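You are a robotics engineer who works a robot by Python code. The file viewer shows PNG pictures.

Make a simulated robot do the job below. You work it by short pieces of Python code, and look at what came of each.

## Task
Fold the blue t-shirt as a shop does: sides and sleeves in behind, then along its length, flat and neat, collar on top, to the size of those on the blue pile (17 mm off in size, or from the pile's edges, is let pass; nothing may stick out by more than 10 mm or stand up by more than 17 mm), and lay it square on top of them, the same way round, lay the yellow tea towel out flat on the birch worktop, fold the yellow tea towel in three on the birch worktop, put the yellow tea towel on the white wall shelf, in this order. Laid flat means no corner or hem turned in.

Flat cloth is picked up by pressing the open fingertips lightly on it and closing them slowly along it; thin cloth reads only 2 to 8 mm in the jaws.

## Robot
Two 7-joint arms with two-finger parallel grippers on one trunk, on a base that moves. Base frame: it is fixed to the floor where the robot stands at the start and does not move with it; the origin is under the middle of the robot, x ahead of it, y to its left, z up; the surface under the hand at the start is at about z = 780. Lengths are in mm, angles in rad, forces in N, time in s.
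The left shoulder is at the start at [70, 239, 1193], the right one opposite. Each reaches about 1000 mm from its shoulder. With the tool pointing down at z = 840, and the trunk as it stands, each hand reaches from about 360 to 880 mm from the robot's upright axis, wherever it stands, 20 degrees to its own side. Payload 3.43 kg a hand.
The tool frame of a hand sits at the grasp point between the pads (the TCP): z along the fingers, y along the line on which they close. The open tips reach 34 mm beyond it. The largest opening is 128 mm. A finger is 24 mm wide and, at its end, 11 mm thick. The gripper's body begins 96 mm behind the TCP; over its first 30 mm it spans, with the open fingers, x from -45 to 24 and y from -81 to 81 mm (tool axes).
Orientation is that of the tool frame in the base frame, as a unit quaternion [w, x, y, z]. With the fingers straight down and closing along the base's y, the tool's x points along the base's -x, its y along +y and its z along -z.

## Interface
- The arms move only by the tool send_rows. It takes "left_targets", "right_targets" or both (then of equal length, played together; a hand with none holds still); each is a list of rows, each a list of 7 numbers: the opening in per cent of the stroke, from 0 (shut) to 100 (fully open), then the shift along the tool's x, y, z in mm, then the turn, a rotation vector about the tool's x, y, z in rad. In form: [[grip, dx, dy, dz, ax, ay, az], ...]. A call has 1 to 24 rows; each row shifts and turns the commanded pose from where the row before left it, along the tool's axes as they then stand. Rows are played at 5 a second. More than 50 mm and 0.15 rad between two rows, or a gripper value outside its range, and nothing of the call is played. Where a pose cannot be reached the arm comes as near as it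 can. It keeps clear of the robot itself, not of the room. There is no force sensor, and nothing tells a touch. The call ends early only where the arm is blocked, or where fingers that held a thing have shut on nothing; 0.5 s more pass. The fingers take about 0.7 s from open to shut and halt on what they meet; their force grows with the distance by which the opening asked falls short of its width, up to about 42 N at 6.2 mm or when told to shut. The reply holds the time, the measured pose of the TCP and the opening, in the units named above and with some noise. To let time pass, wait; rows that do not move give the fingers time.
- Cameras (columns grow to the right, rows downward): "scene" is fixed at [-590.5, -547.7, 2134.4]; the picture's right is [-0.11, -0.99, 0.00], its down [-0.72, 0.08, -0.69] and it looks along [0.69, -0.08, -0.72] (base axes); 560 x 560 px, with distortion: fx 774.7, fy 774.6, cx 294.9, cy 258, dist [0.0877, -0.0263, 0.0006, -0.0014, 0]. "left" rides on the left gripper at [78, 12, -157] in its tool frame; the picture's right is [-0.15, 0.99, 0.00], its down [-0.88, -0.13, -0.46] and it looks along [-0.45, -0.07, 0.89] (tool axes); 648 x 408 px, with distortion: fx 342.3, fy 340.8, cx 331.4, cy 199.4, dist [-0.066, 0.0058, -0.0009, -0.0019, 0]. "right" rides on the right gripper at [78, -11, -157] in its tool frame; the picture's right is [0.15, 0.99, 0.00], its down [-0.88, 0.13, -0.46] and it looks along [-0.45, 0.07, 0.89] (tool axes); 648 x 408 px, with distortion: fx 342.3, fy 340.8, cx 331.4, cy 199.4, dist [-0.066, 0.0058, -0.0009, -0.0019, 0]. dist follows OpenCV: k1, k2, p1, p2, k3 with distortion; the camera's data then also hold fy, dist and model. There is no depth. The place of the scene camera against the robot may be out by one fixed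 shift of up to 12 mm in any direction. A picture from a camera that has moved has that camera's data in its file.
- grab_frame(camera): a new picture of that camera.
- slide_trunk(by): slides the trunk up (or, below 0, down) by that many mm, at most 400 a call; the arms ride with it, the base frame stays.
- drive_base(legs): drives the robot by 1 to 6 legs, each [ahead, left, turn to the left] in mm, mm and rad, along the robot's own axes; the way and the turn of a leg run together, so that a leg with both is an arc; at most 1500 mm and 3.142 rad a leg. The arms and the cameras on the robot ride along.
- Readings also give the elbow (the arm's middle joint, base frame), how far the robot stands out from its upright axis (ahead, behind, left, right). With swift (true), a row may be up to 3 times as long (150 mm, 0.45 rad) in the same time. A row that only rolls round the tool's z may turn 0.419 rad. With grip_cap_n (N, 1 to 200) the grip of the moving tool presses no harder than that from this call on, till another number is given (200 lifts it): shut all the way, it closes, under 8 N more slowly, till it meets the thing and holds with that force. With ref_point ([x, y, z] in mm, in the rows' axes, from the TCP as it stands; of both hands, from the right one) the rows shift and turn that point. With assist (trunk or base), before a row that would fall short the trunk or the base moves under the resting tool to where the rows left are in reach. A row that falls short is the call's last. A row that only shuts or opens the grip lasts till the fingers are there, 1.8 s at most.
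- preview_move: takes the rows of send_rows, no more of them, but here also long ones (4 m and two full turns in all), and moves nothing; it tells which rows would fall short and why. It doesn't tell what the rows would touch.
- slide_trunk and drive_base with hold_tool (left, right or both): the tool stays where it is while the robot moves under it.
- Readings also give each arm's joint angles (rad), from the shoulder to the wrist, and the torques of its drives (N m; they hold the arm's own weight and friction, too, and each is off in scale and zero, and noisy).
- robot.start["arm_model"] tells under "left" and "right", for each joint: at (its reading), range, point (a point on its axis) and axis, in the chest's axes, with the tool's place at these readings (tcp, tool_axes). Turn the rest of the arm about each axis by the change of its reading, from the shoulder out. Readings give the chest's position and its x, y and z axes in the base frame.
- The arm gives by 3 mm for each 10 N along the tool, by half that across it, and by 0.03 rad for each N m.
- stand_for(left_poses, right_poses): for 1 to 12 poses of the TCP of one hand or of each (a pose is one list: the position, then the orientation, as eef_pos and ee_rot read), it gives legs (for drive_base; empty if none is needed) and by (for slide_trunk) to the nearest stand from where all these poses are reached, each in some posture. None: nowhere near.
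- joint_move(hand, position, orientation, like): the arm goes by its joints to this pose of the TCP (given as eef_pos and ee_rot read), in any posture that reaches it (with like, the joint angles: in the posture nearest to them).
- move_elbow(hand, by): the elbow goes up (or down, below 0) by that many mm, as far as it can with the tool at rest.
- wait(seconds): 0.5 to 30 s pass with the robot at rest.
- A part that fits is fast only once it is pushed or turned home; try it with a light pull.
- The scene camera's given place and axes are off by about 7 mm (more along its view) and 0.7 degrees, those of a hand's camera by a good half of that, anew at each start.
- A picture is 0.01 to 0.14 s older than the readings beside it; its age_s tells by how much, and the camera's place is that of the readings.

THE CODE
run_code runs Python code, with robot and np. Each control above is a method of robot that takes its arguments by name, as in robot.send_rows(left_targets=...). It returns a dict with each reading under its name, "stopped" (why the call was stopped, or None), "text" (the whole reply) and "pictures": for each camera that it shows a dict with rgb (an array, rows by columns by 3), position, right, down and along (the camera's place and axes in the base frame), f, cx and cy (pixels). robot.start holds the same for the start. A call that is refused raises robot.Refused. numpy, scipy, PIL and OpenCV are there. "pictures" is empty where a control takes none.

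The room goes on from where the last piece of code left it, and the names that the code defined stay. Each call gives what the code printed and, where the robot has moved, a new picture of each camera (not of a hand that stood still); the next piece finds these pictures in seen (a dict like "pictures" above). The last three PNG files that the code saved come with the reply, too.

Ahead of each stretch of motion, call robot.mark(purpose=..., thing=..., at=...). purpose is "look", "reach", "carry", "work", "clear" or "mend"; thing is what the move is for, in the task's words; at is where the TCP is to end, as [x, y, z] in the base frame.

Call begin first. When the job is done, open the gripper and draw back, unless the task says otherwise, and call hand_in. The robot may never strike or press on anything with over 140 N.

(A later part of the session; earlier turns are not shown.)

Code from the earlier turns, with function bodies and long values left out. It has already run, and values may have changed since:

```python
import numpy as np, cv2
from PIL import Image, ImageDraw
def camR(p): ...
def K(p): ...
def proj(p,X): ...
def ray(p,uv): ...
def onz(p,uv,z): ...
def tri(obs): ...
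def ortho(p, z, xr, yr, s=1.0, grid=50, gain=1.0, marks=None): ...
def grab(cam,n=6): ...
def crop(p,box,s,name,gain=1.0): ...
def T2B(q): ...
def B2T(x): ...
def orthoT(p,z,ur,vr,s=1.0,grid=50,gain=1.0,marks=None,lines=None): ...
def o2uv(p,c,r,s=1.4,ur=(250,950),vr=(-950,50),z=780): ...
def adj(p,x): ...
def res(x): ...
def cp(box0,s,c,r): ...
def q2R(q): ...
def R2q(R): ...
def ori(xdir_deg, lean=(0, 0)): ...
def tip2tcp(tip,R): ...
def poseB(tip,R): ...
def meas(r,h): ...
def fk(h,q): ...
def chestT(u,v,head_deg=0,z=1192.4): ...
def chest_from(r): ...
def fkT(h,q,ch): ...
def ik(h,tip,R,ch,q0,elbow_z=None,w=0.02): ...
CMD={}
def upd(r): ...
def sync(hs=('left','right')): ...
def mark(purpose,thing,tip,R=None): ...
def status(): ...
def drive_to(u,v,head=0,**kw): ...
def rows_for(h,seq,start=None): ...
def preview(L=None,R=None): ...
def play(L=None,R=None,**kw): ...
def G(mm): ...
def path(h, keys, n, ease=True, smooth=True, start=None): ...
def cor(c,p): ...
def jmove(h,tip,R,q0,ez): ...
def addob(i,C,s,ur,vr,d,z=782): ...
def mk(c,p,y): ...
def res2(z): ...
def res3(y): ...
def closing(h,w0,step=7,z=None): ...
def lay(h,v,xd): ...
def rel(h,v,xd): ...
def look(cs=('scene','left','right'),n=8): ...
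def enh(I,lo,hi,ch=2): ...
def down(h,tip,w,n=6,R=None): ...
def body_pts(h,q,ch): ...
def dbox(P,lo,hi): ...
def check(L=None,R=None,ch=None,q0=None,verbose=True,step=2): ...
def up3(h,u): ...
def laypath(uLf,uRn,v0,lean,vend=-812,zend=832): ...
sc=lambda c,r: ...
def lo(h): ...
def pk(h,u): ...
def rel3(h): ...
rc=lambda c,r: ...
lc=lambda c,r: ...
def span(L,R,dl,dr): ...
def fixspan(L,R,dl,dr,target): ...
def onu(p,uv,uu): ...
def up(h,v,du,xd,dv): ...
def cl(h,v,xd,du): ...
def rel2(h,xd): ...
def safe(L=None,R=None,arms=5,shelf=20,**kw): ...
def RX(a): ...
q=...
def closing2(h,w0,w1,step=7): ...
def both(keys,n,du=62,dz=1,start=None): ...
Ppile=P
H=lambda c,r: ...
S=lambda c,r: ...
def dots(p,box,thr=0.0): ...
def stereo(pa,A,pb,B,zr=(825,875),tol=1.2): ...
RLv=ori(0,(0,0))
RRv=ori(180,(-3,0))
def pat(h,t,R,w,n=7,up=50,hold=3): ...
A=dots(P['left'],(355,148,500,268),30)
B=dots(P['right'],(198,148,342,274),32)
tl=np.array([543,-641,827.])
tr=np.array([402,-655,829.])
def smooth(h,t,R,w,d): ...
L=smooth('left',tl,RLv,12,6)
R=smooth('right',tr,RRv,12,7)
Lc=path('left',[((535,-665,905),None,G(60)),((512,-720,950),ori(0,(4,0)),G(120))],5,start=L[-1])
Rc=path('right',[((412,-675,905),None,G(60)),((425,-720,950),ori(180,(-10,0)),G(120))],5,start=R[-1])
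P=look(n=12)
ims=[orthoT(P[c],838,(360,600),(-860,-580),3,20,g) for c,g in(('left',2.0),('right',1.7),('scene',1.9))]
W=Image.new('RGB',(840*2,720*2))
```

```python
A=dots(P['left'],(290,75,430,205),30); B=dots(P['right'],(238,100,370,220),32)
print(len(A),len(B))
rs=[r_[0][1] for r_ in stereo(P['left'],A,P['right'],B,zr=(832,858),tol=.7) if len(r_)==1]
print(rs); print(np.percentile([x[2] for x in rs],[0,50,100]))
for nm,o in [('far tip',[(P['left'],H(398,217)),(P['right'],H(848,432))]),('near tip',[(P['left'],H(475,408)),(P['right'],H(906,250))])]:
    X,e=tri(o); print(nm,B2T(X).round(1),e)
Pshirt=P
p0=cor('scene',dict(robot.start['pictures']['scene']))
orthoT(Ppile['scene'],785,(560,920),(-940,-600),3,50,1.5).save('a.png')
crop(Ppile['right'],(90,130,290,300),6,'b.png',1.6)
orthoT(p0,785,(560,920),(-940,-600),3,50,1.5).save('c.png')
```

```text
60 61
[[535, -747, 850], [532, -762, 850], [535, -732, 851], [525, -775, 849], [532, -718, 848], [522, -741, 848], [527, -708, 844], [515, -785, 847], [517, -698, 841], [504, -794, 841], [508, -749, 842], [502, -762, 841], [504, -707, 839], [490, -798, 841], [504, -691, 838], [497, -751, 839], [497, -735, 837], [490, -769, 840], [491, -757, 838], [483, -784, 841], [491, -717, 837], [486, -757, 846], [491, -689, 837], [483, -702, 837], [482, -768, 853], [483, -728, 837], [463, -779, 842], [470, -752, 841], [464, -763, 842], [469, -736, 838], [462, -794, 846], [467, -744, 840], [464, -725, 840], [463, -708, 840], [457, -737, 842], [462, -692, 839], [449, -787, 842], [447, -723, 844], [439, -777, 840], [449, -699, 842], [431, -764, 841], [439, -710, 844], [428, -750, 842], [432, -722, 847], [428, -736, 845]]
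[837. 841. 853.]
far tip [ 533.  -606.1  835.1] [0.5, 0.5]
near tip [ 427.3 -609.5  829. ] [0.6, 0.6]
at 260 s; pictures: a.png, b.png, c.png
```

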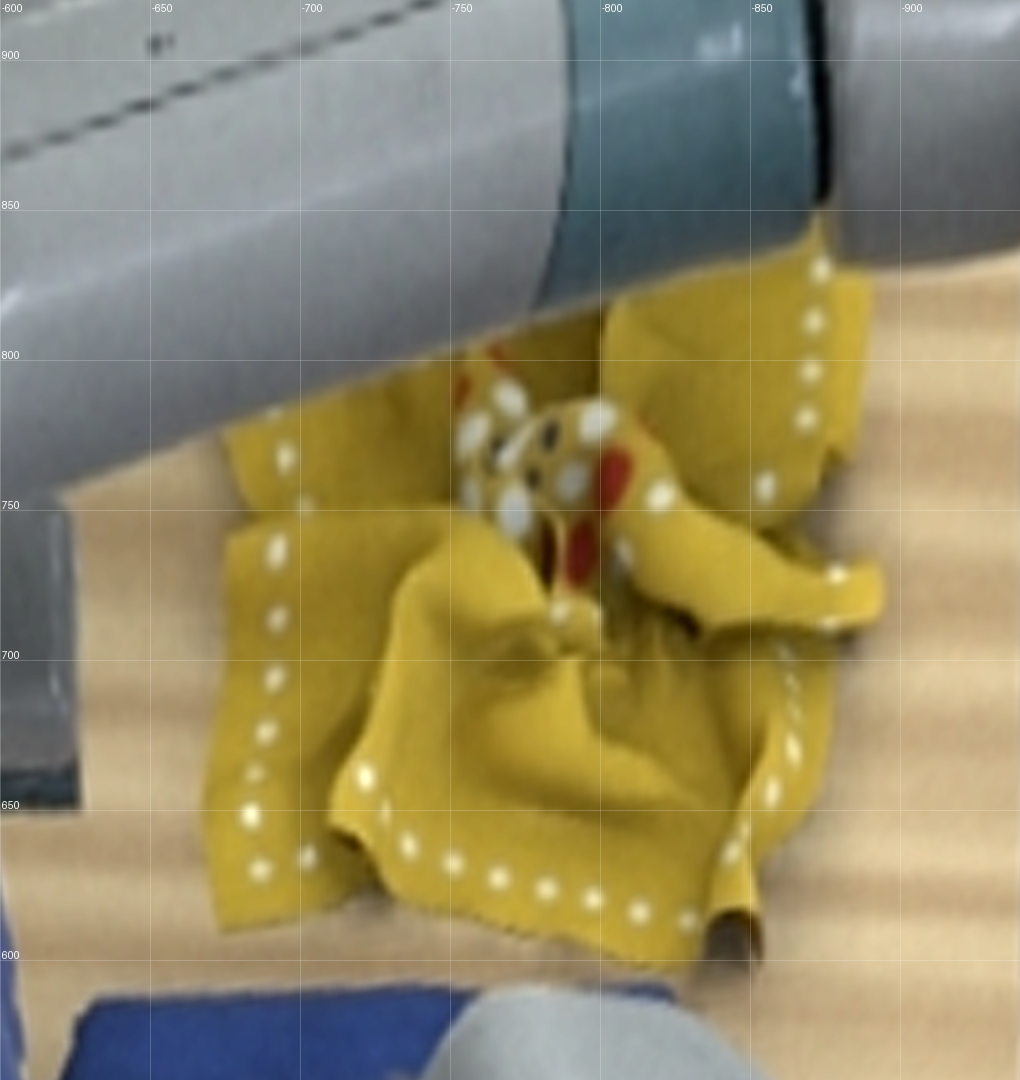

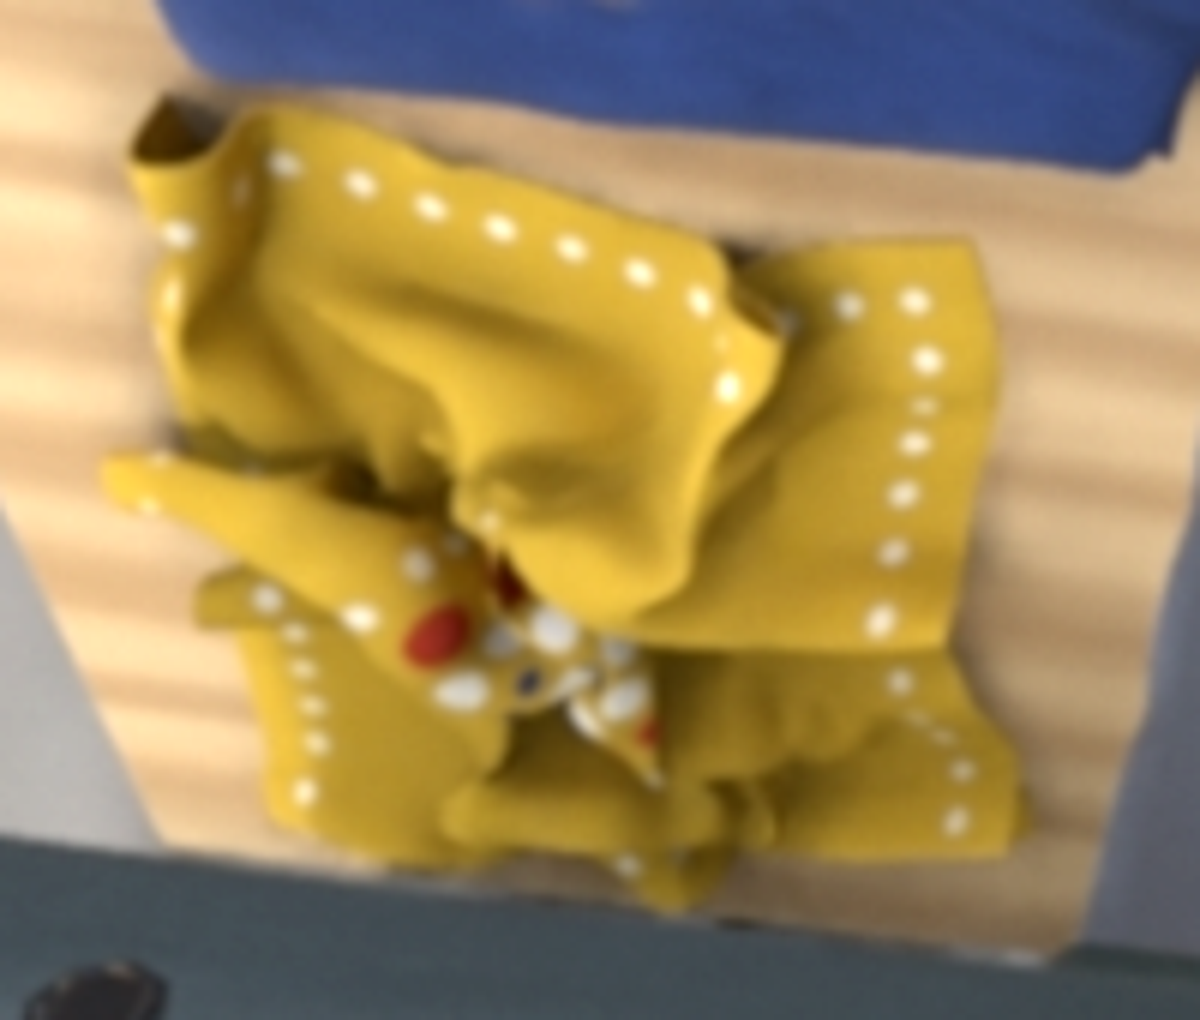

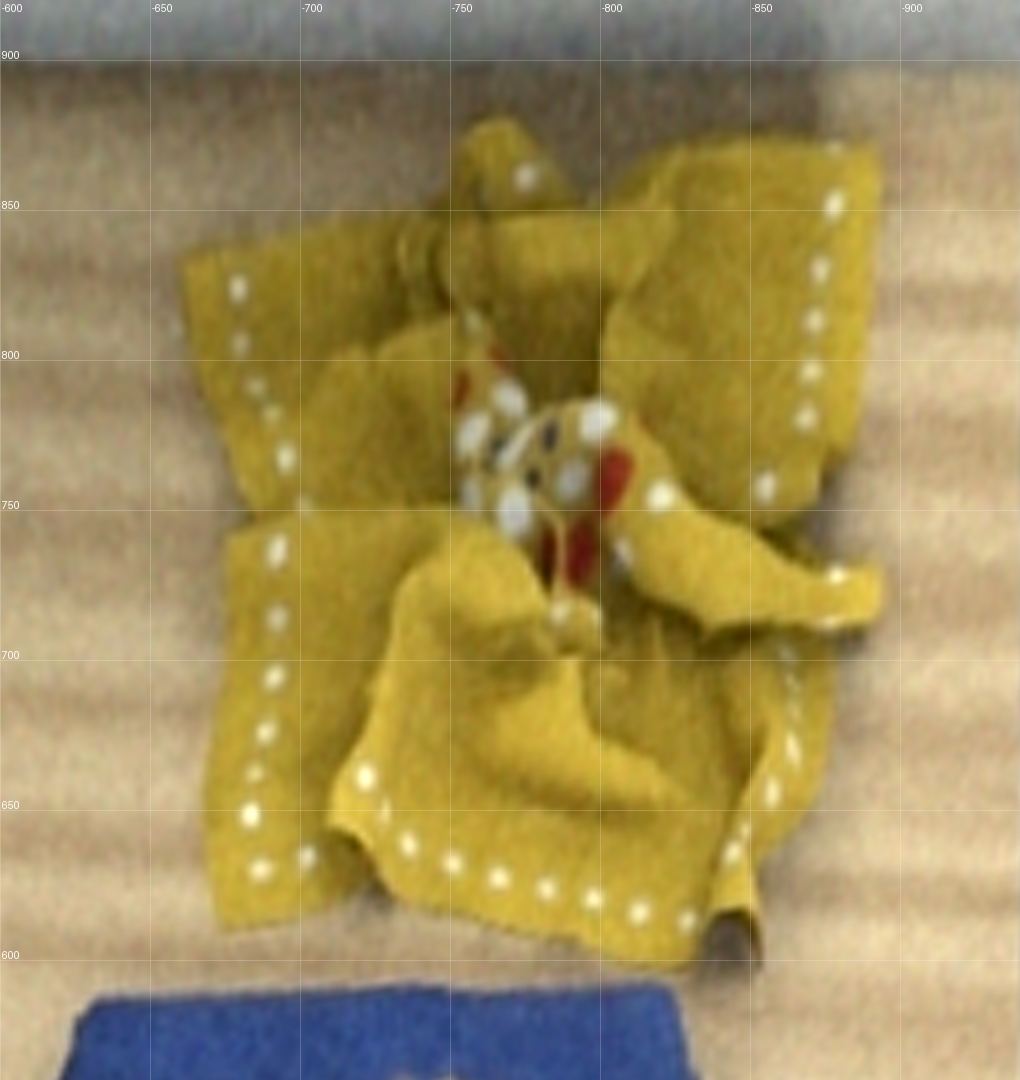

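```python
RLt=ori(0,(-12,0)); RRt=ori(180,(-10,-14))
L=path('left',[((560,-690,915),ori(0,(-6,0)),G(70)),((626,-690,868),RLt,G(34))],9)
R=path('right',[((470,-830,935),ori(180,(-10,-12)),G(80)),((560,-852,905),RRt,G(60)),((606,-848,872),RRt,G(50))],9)
q=safe(L,R)
# later poses
for nm,bu,bv,tl,tr,ln in [('carry',-69,-739,(630,-640,990),(630,-880,990),-35),('hang',-110,-200,(270,-80,1040),(270,-320,1040),0),('hang',-110,-200,(270,-80,1000),(270,-320,1000),-10),('far',-110,-200,(730,-80,790),(730,-320,790),-25),('far',-60,-200,(730,-80,790),(730,-320,790),-20),('far',-60,-200,(760,-80,790),(760,-340,790),-25)]:
    print(nm,bu,ln,end=' '); check([(np.array(tl,float),ori(0,(ln,0)),0)],[(np.array(tr,float),ori(180,(ln,0)),0)],ch=chestT(bu,bv),q0=q)
# what lies behind the robot: floor-level view from the left hand camera
orthoT(Ppile['left'],0,(-1200,400),(-1200,900),0.5,200,1.5).save('a.png')
```

```text
{'arms': 14, 'shelfL': 19, 'shelfR': 51, 'wall': 219, 'err': 0} {'left': [1.65, 0.32, -1.86, 1.53, 1.46, -1.24, -1.89], 'right': [1.6, 0.57, -1.79, 1.66, 1.54, -1.07, 1.09]}
Traceback (most recent call last):
  File "code89", line 4, in <module>
    q=safe(L,R)
AssertionError: clearance
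at 260 s; pictures: none, as the robot has not moved
```

```python
L=path('left',[((545,-695,905),ori(0,(-5,0)),G(70)),((590,-688,882),ori(0,(-12,0)),G(45)),((626,-688,868),RLt,G(34))],9)
R=path('right',[((470,-830,935),ori(180,(-10,-12)),G(80)),((560,-852,905),RRt,G(60)),((606,-848,872),RRt,G(50))],9)
q=check(L,R,step=1); print(preview(L,R))
for nm,bu,bv,tl,tr,ln in [('carry',-69,-739,(630,-640,990),(630,-880,990),-35),('hang',-110,-200,(270,-80,1040),(270,-320,1040),0),('hang',-110,-200,(270,-80,1000),(270,-320,1000),-10),('far',-110,-200,(730,-80,790),(730,-320,790),-25),('far',-60,-200,(730,-80,790),(730,-320,790),-20),('far',-60,-200,(760,-80,790),(760,-340,790),-25)]:
    print(nm,bu,ln,end=' '); check([(np.array(tl,float),ori(0,(ln,0)),0)],[(np.array(tr,float),ori(180,(ln,0)),0)],ch=chestT(bu,bv),q0=q)
orthoT(Ppile['left'],0,(-1200,400),(-1200,900),0.5,200,1.5).save('a.png')
```

```text
{'arms': 14, 'shelfL': 30, 'shelfR': 51, 'wall': 219, 'err': 0} {'left': [1.65, 0.33, -1.86, 1.53, 1.45, -1.24, -1.89], 'right': [1.6, 0.57, -1.79, 1.66, 1.54, -1.07, 1.09]}
every row is in reach
carry -69 -35 {'arms': 60, 'shelfL': 62, 'shelfR': 76, 'wall': 270, 'err': 0} {'left': [1.8, 0.5, -1.83, 1.92, 1.09, -1.3, -1.61], 'right': [1.77, 0.61, -1.8, 1.95, 1.07, -1.29, 1.46]}
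hang -110 0 {'arms': 60, 'shelfL': 343, 'shelfR': 346, 'wall': 531, 'err': 0} {'left': [2.05, 0.59, -1.72, 2.38, 1.95, -1.38, -1.42], 'right': [2.07, 0.6, -1.75, 2.38, 1.95, -1.36, 1.7]}
hang -110 -10 {'arms': 54, 'shelfL': 362, 'shelfR': 353, 'wall': 540, 'err': 4} {'left': [2.01, 0.55, -1.77, 2.51, 1.69, -1.36, -1.21], 'right': [2.1, 0.53, -1.87, 2.51, 1.69, -1.26, 1.91]}
far -110 -25 {'arms': 60, 'shelfL': 177, 'shelfR': 67, 'wall': 164, 'err': 0} {'left': [1.49, 0.27, -1.92, 1.09, 1.29, -0.94, -2.14], 'right': [1.49, 0.28, -1.91, 1.1, 1.28, -0.94, 1.0]}
far -60 -20 {'arms': 60, 'shelfL': 170, 'shelfR': 52, 'wall': 145, 'err': 0} {'left': [1.52, 0.33, -1.92, 1.25, 1.32, -1.02, -2.08], 'right': [1.51, 0.34, -1.91, 1.26, 1.31, -1.02, 1.06]}
far -60 -25 {'arms': 79, 'shelfL': 173, 'shelfR': 57, 'wall': 134, 'err': 0} {'left': [1.51, 0.31, -1.93, 1.2, 1.24, -0.95, -2.05], 'right': [1.5, 0.35, -1.92, 1.22, 1.23, -0.95, 1.06]}
at 260 s; pictures: scene, a.png
```

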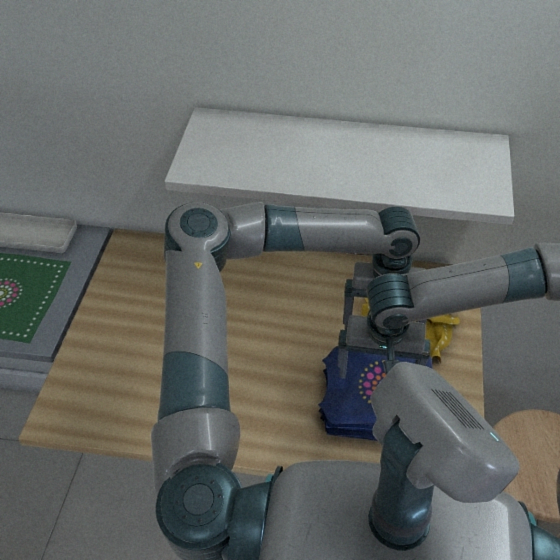

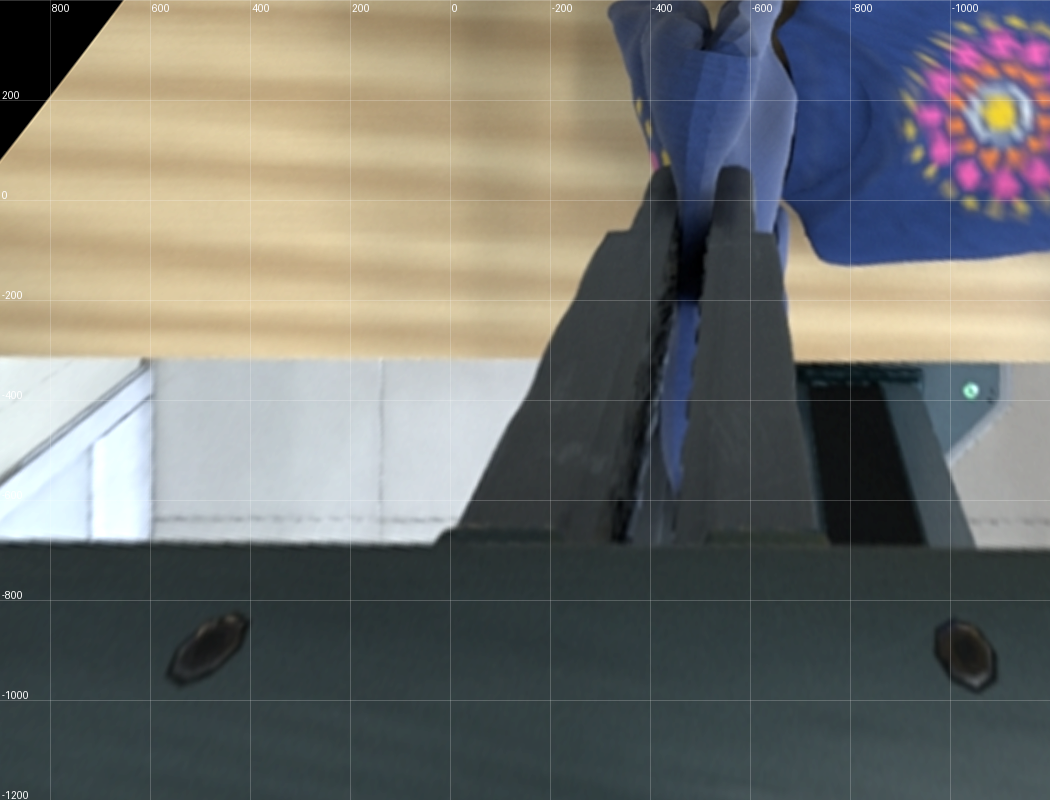

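```python
mark('reach','yellow tea towel',(630,-690,781),RLt)
play(L,R); status()
P=look(n=10)
crop(P['left'],(0,0,648,408),2,'b.png',1.8)
crop(P['right'],(0,0,648,408),2,'c.png',1.4)
ims=[orthoT(P[c],783,(570,760),(-900,-640),3,20,g) for c,g in(('left',1.8),('right',1.4))]+[orthoT(Ppile['scene'],783,(570,760),(-900,-640),3,20,1.5),orthoT(Ppile['right'],783,(570,760),(-900,-640),3,20,1.5)]
W=Image.new('RGB',(780*2,570*2))
for i,im in enumerate(ims): W.paste(im,(780*(i%2),570*(i//2)))
W.save('a.png')
```

```text
left: tip [ 625.8 -686.6  867.9] open 33.1 q [1.649, 0.342, -1.847, 1.553, 1.443, -1.253, -1.88] elbow [ 416. -393. 1216.] err [-0.2  1.4 -0.1] [-0.   0.2  0.3]
right: tip [ 605.9 -847.2  872.5] open 49.9 q [1.613, 0.567, -1.791, 1.677, 1.527, -1.072, 1.112] elbow [  373. -1189.  1201.] err [-0.1  0.8  0.5] [-0.2 -0.2  0.1]
base [ -69.2 -738.8] -0.48 chest z 1191.8 t 263.1
at 263 s; pictures: scene, right, left, b.png, c.png, a.png
```

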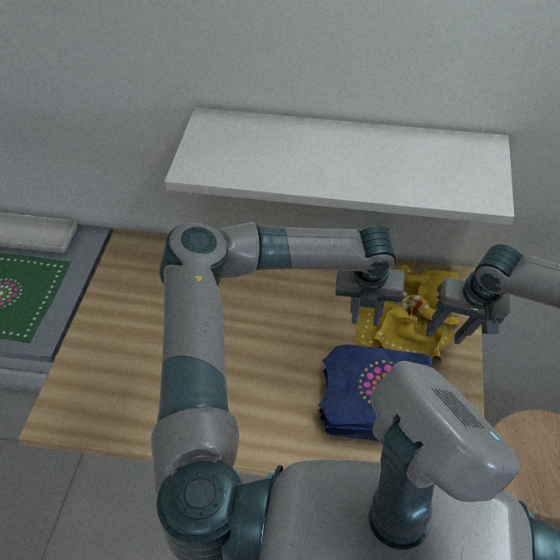

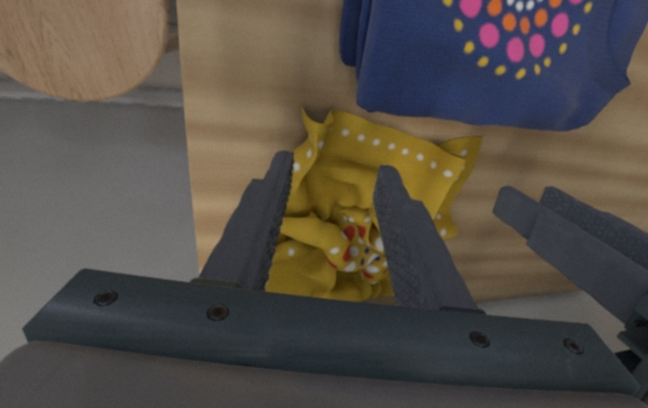

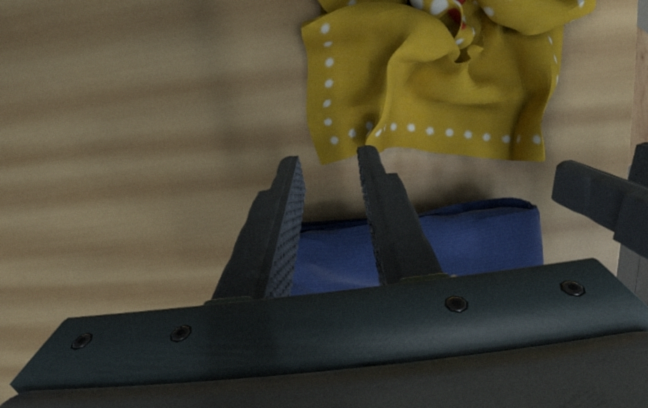

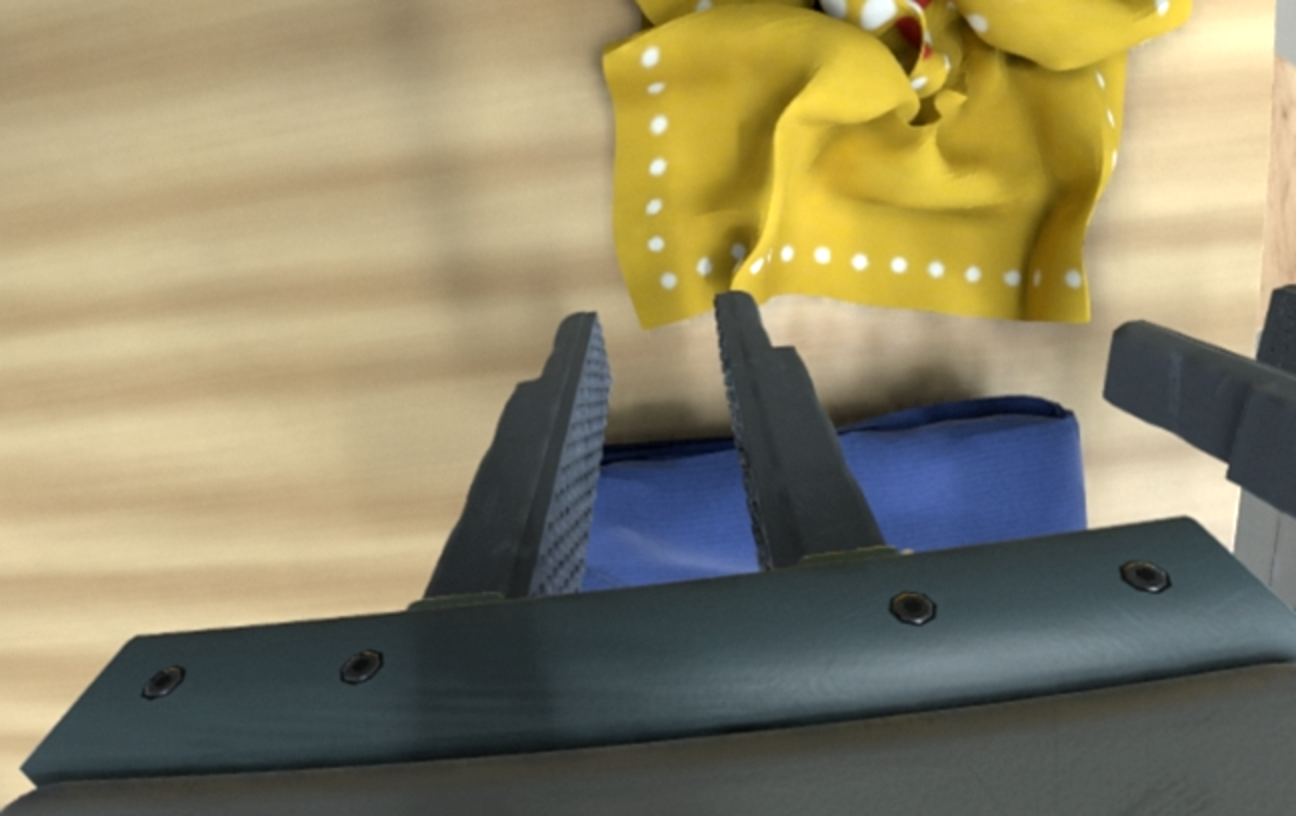

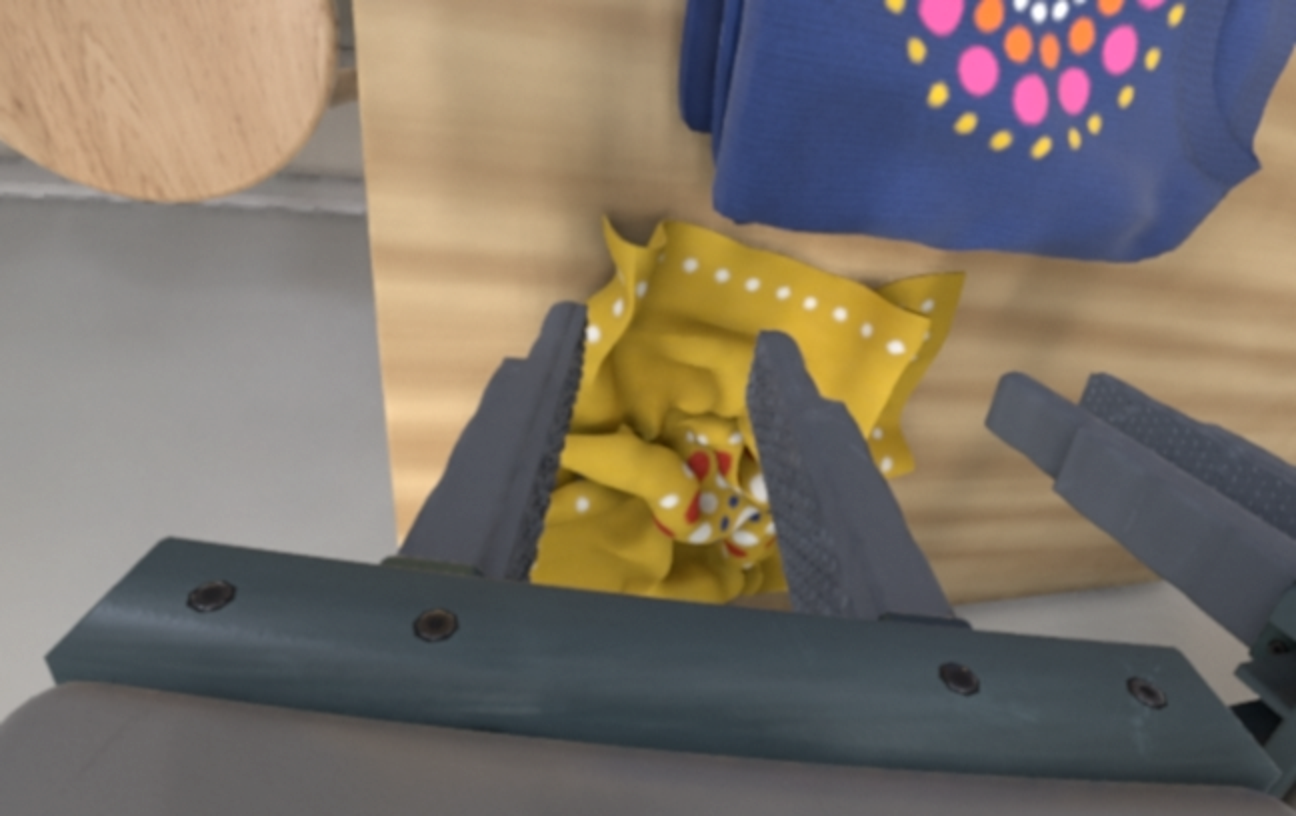

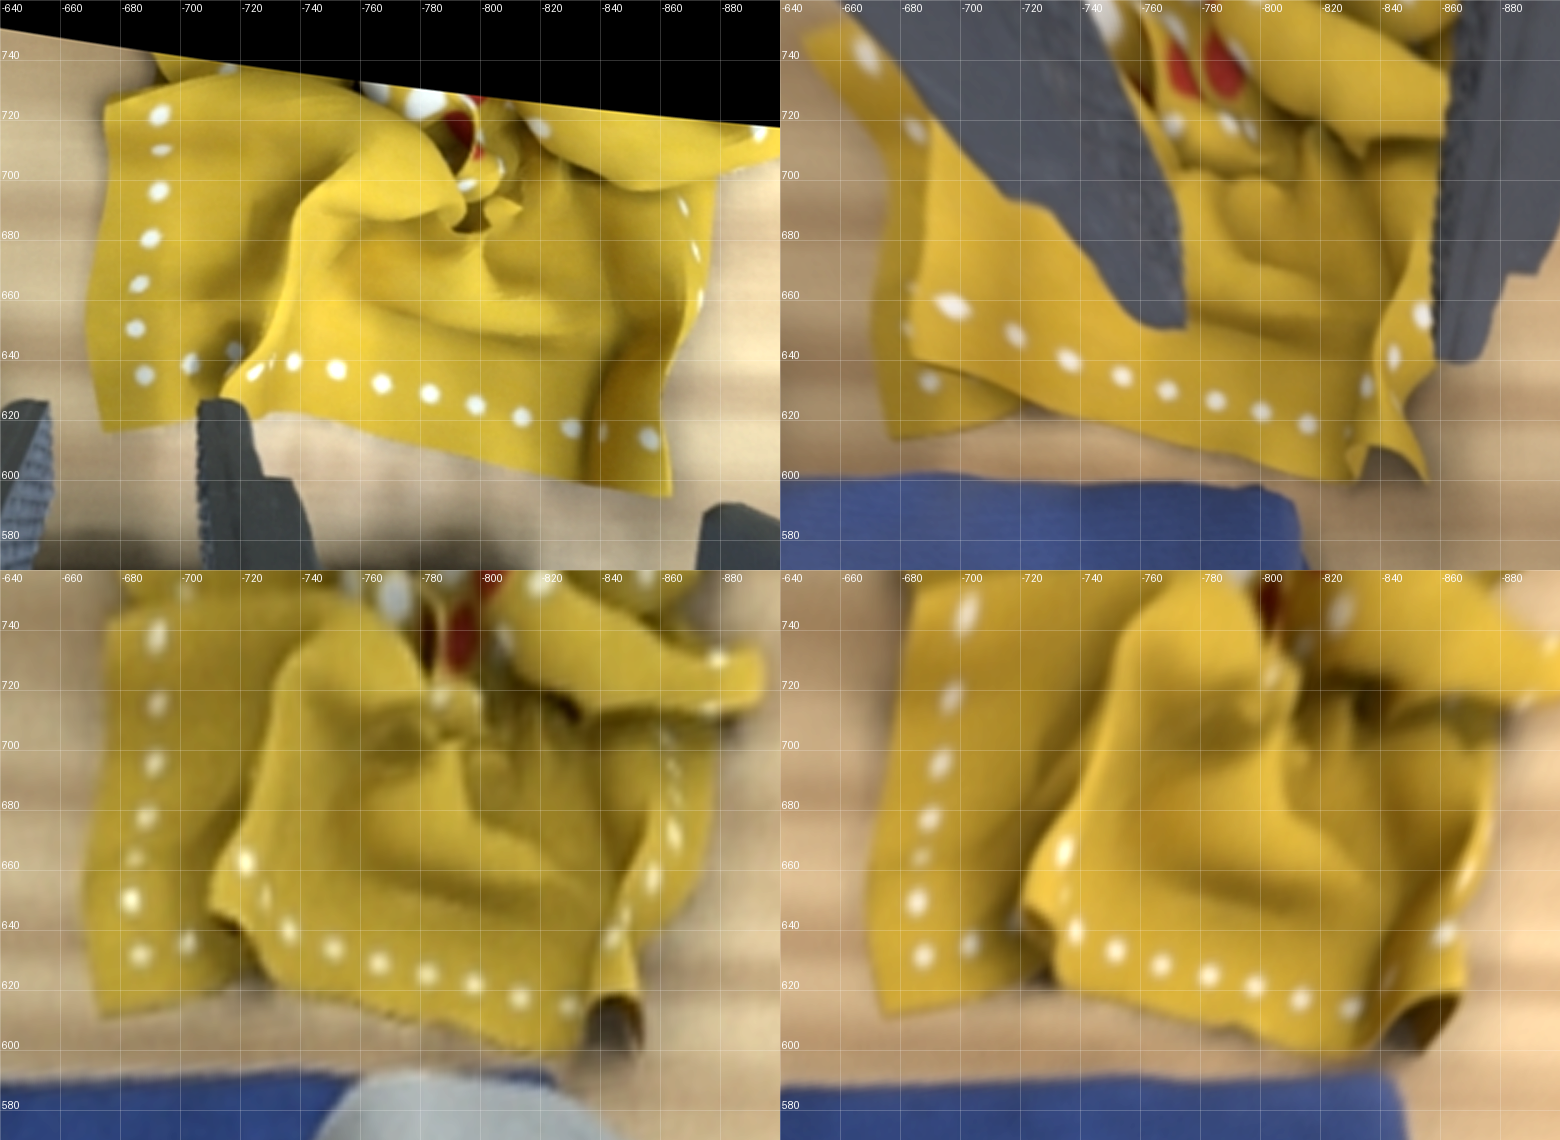

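```python
RLt=ori(0,(-7,0))
tl=np.array([635,-690,780.]); tr=np.array([617,-842,792.])
L=path('left',[((632,-683,830),RLt,G(27)),((635,-683,800),RLt,G(27))],5)+[(np.array([635,-687,790.]),RLt,G(27)),(np.array([635,-690,784.]),RLt,G(27)),(tl,RLt,G(27)),(tl+[0,0,.06],RLt,G(27))]
R=path('right',[((614,-849,835),RRt,G(42)),((616,-845,810),RRt,G(40))],5)+[(np.array([617,-843,800.]),RRt,G(40)),(tr+[0,0,2],RRt,G(40)),(tr,RRt,G(40)),(tr,RRt,G(34))]
safe(L,R,arms=3)
play(L,R); status()
P=look(n=4)
crop(P['left'],(160,60,520,290),3,'b.png',1.8)
crop(P['right'],(160,60,520,290),3,'c.png',1.4)
```

```text
{'arms': 8, 'shelfL': 29, 'shelfR': 50, 'wall': 191, 'err': 0} {'left': [1.51, 0.27, -1.87, 1.34, 1.47, -1.19, -2.02], 'right': [1.49, 0.52, -1.83, 1.56, 1.46, -0.97, 1.07]}
every row is in reach
left: tip [ 634.9 -689.3  782.7] open 26.6 q [1.517, 0.278, -1.88, 1.354, 1.468, -1.189, -2.002] elbow [ 422. -421. 1161.] err [-0.1  0.7  2.6] [-0.  -0.1  0.2]
right: tip [ 616.9 -841.7  792. ] open 33.9 q [1.491, 0.517, -1.829, 1.567, 1.457, -0.974, 1.075] elbow [  381. -1171.  1154.] err [-0.1  0.3  0. ] [-0.1  0.1  0.1]
base [ -69.3 -738.9] -0.48 chest z 1193.8 t 265.5
at 266 s; pictures: scene, right, left, b.png, c.png
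```

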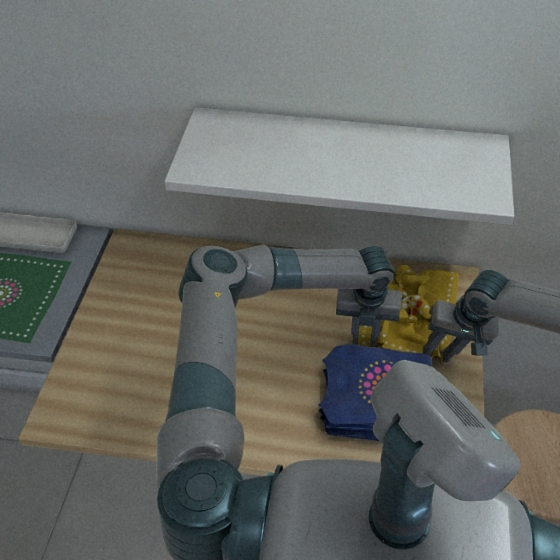

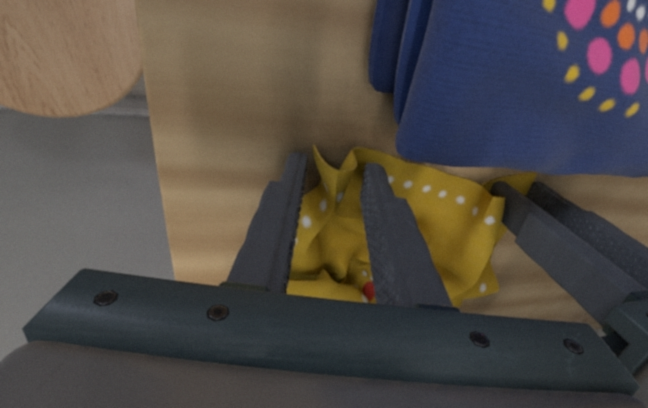

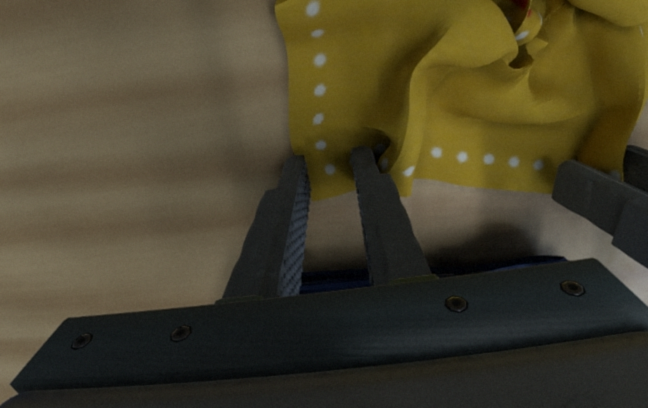

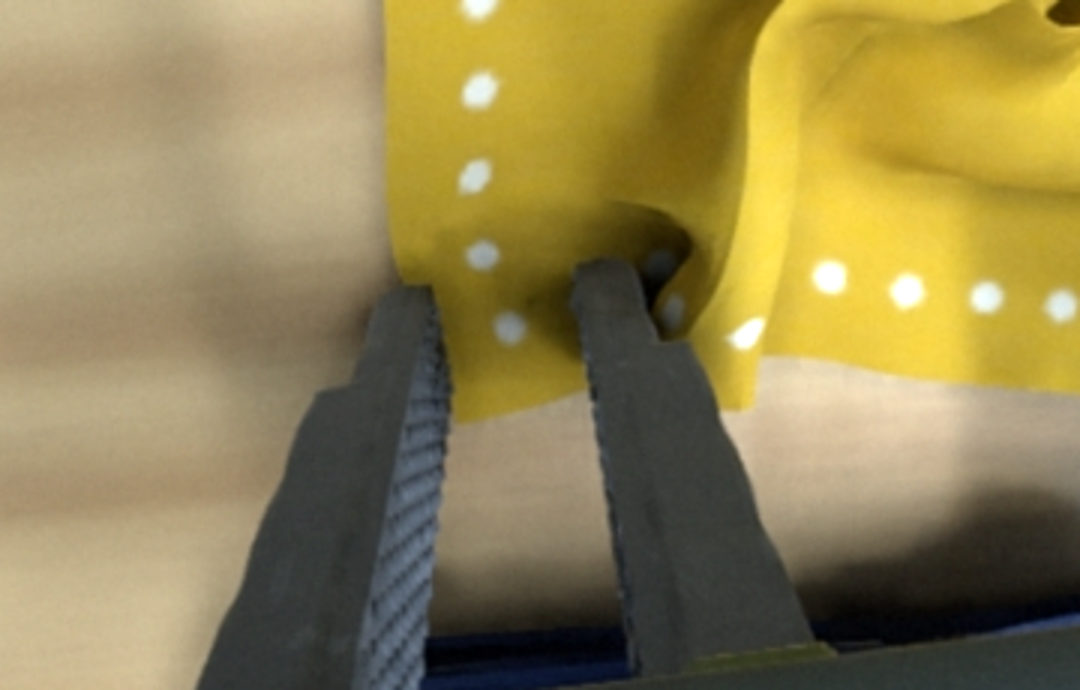

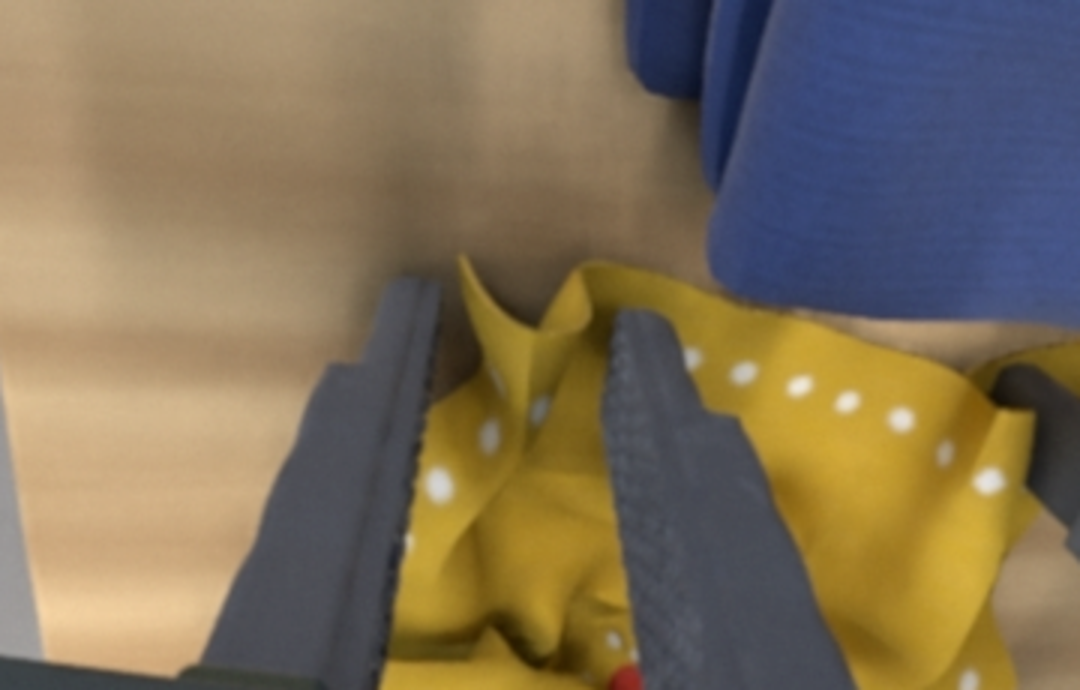

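```python
def close_both(wl,wr,n=4):
    tl_,Rl=CMD['left']; tr_,Rr=CMD['right']; tl_=tl_.copy(); tr_=tr_.copy()
    f=np.linspace(1,0,n+2)[1:-1]
    L=[(tl_+[0,0,.06*(i%2==0)],Rl,G(4+(wl-4)*a)) for i,a in enumerate(f)]+[(tl_,Rl,0),(tl_,Rl,0)]
    R=[(tr_+[0,0,.06*(i%2==0)],Rr,G(4+(wr-4)*a)) for i,a in enumerate(f)]+[(tr_,Rr,0),(tr_,Rr,0)]
    try: play(L,R)
    except RuntimeError:
        play([(tl_,Rl,0)]*2,[(tr_,Rr,0)]*2)
close_both(27,34,3); status()
P=look(n=4)
crop(P['left'],(160,60,520,290),3,'b.png',1.8)
crop(P['right'],(160,60,520,290),3,'c.png',1.4)
```

```text
left: tip [ 634.8 -689.9  782.6] open 0.2 q [1.515, 0.276, -1.876, 1.353, 1.47, -1.19, -2.007] elbow [ 422. -421. 1161.] err [-0.2  0.1  2.6] [-0.   0.1  0.1]
right: tip [ 616.8 -841.3  792.5] open 2.9 q [1.489, 0.52, -1.829, 1.573, 1.449, -0.969, 1.08] elbow [  380. -1172.  1154.] err [-0.2  0.7  0.5] [ 0.2 -0.3  0.1]
base [ -69.3 -738.9] -0.48 chest z 1193.8 t 272.2
at 272 s; pictures: scene, right, left, b.png, c.png
```

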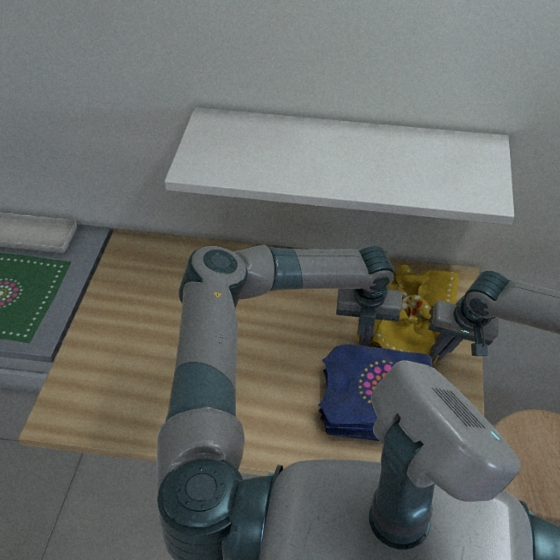

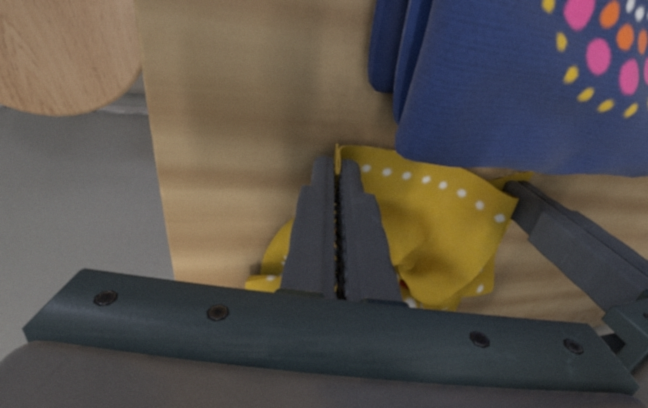

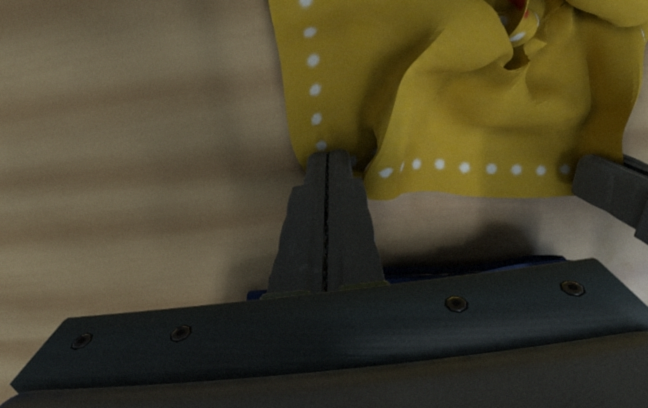

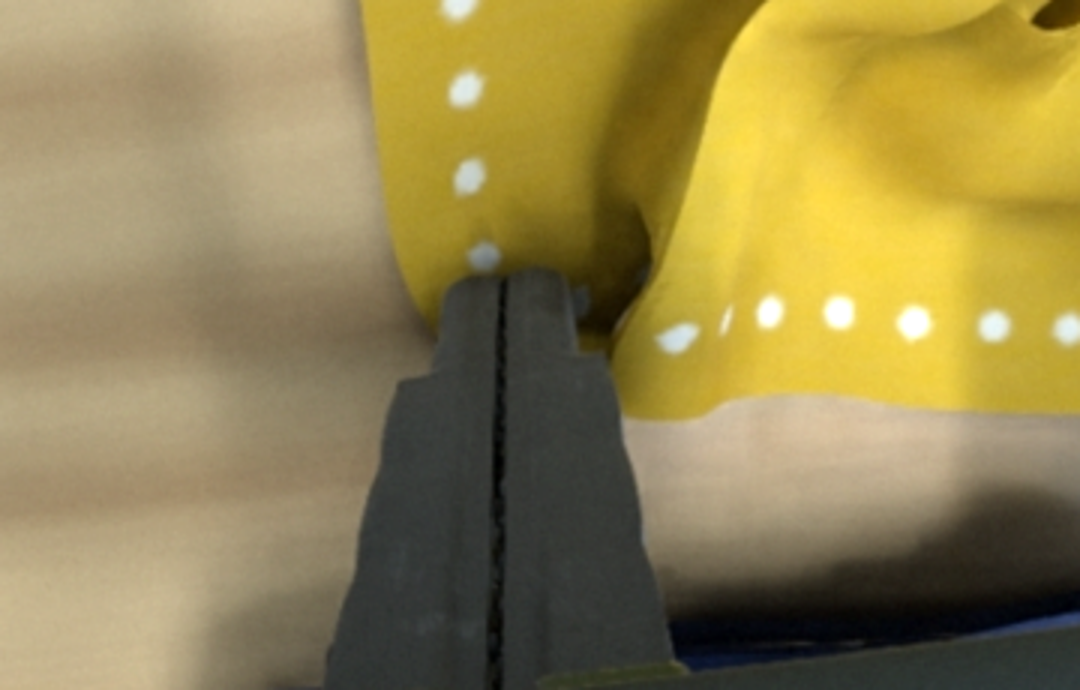

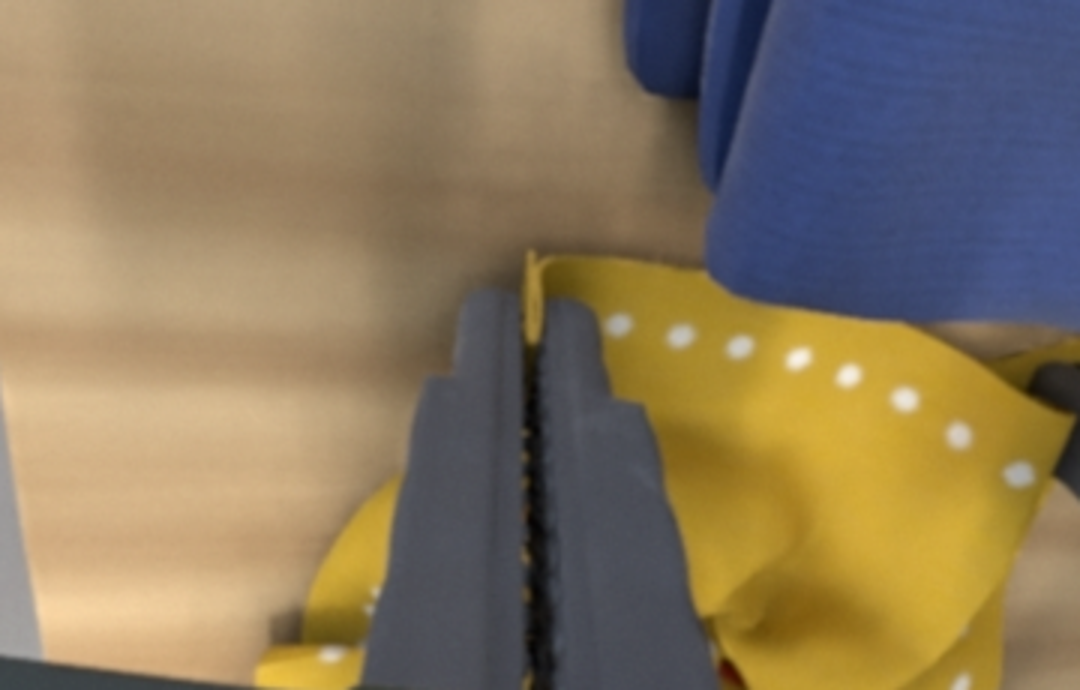

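```python
mark('mend','yellow tea towel',(617,-890,802),RRt)
RRt2=ori(180,(-8,-6))
R=path('right',[((617,-860,800),None,None),((617,-888,800),RRt2,None)],5)
safe(None,R,arms=3)
play(R=R); status()
P=look(n=6)
crop(P['left'],(200,0,648,290),3,'b.png',1.8)
crop(P['right'],(260,60,648,310),3,'c.png',1.4)
orthoT(P['left'],783,(570,760),(-900,-640),4,20,1.9).save('a.png')
```

```text
{'arms': 17, 'shelfL': 59, 'shelfR': 62, 'wall': 194, 'err': 0} {'left': [1.52, 0.28, -1.88, 1.35, 1.47, -1.19, -2.01], 'right': [1.54, 0.52, -1.87, 1.54, 1.48, -1.09, 1.04]}
every row is in reach
left: tip [ 634.8 -689.9  782.6] open 0.2 q [1.515, 0.276, -1.876, 1.353, 1.47, -1.189, -2.007] elbow [ 422. -421. 1161.] err [-0.2  0.1  2.6] [-0.   0.1  0.1]
right: tip [ 617.3 -887.6  800.2] open 2.9 q [1.534, 0.524, -1.855, 1.548, 1.471, -1.103, 1.049] elbow [  381. -1173.  1171.] err [0.3 0.4 0.2] [0.1 0.1 0.1]
base [ -69.3 -738.9] -0.48 chest z 1193.8 t 273.7
at 274 s; pictures: scene, right, b.png, c.png, a.png
```

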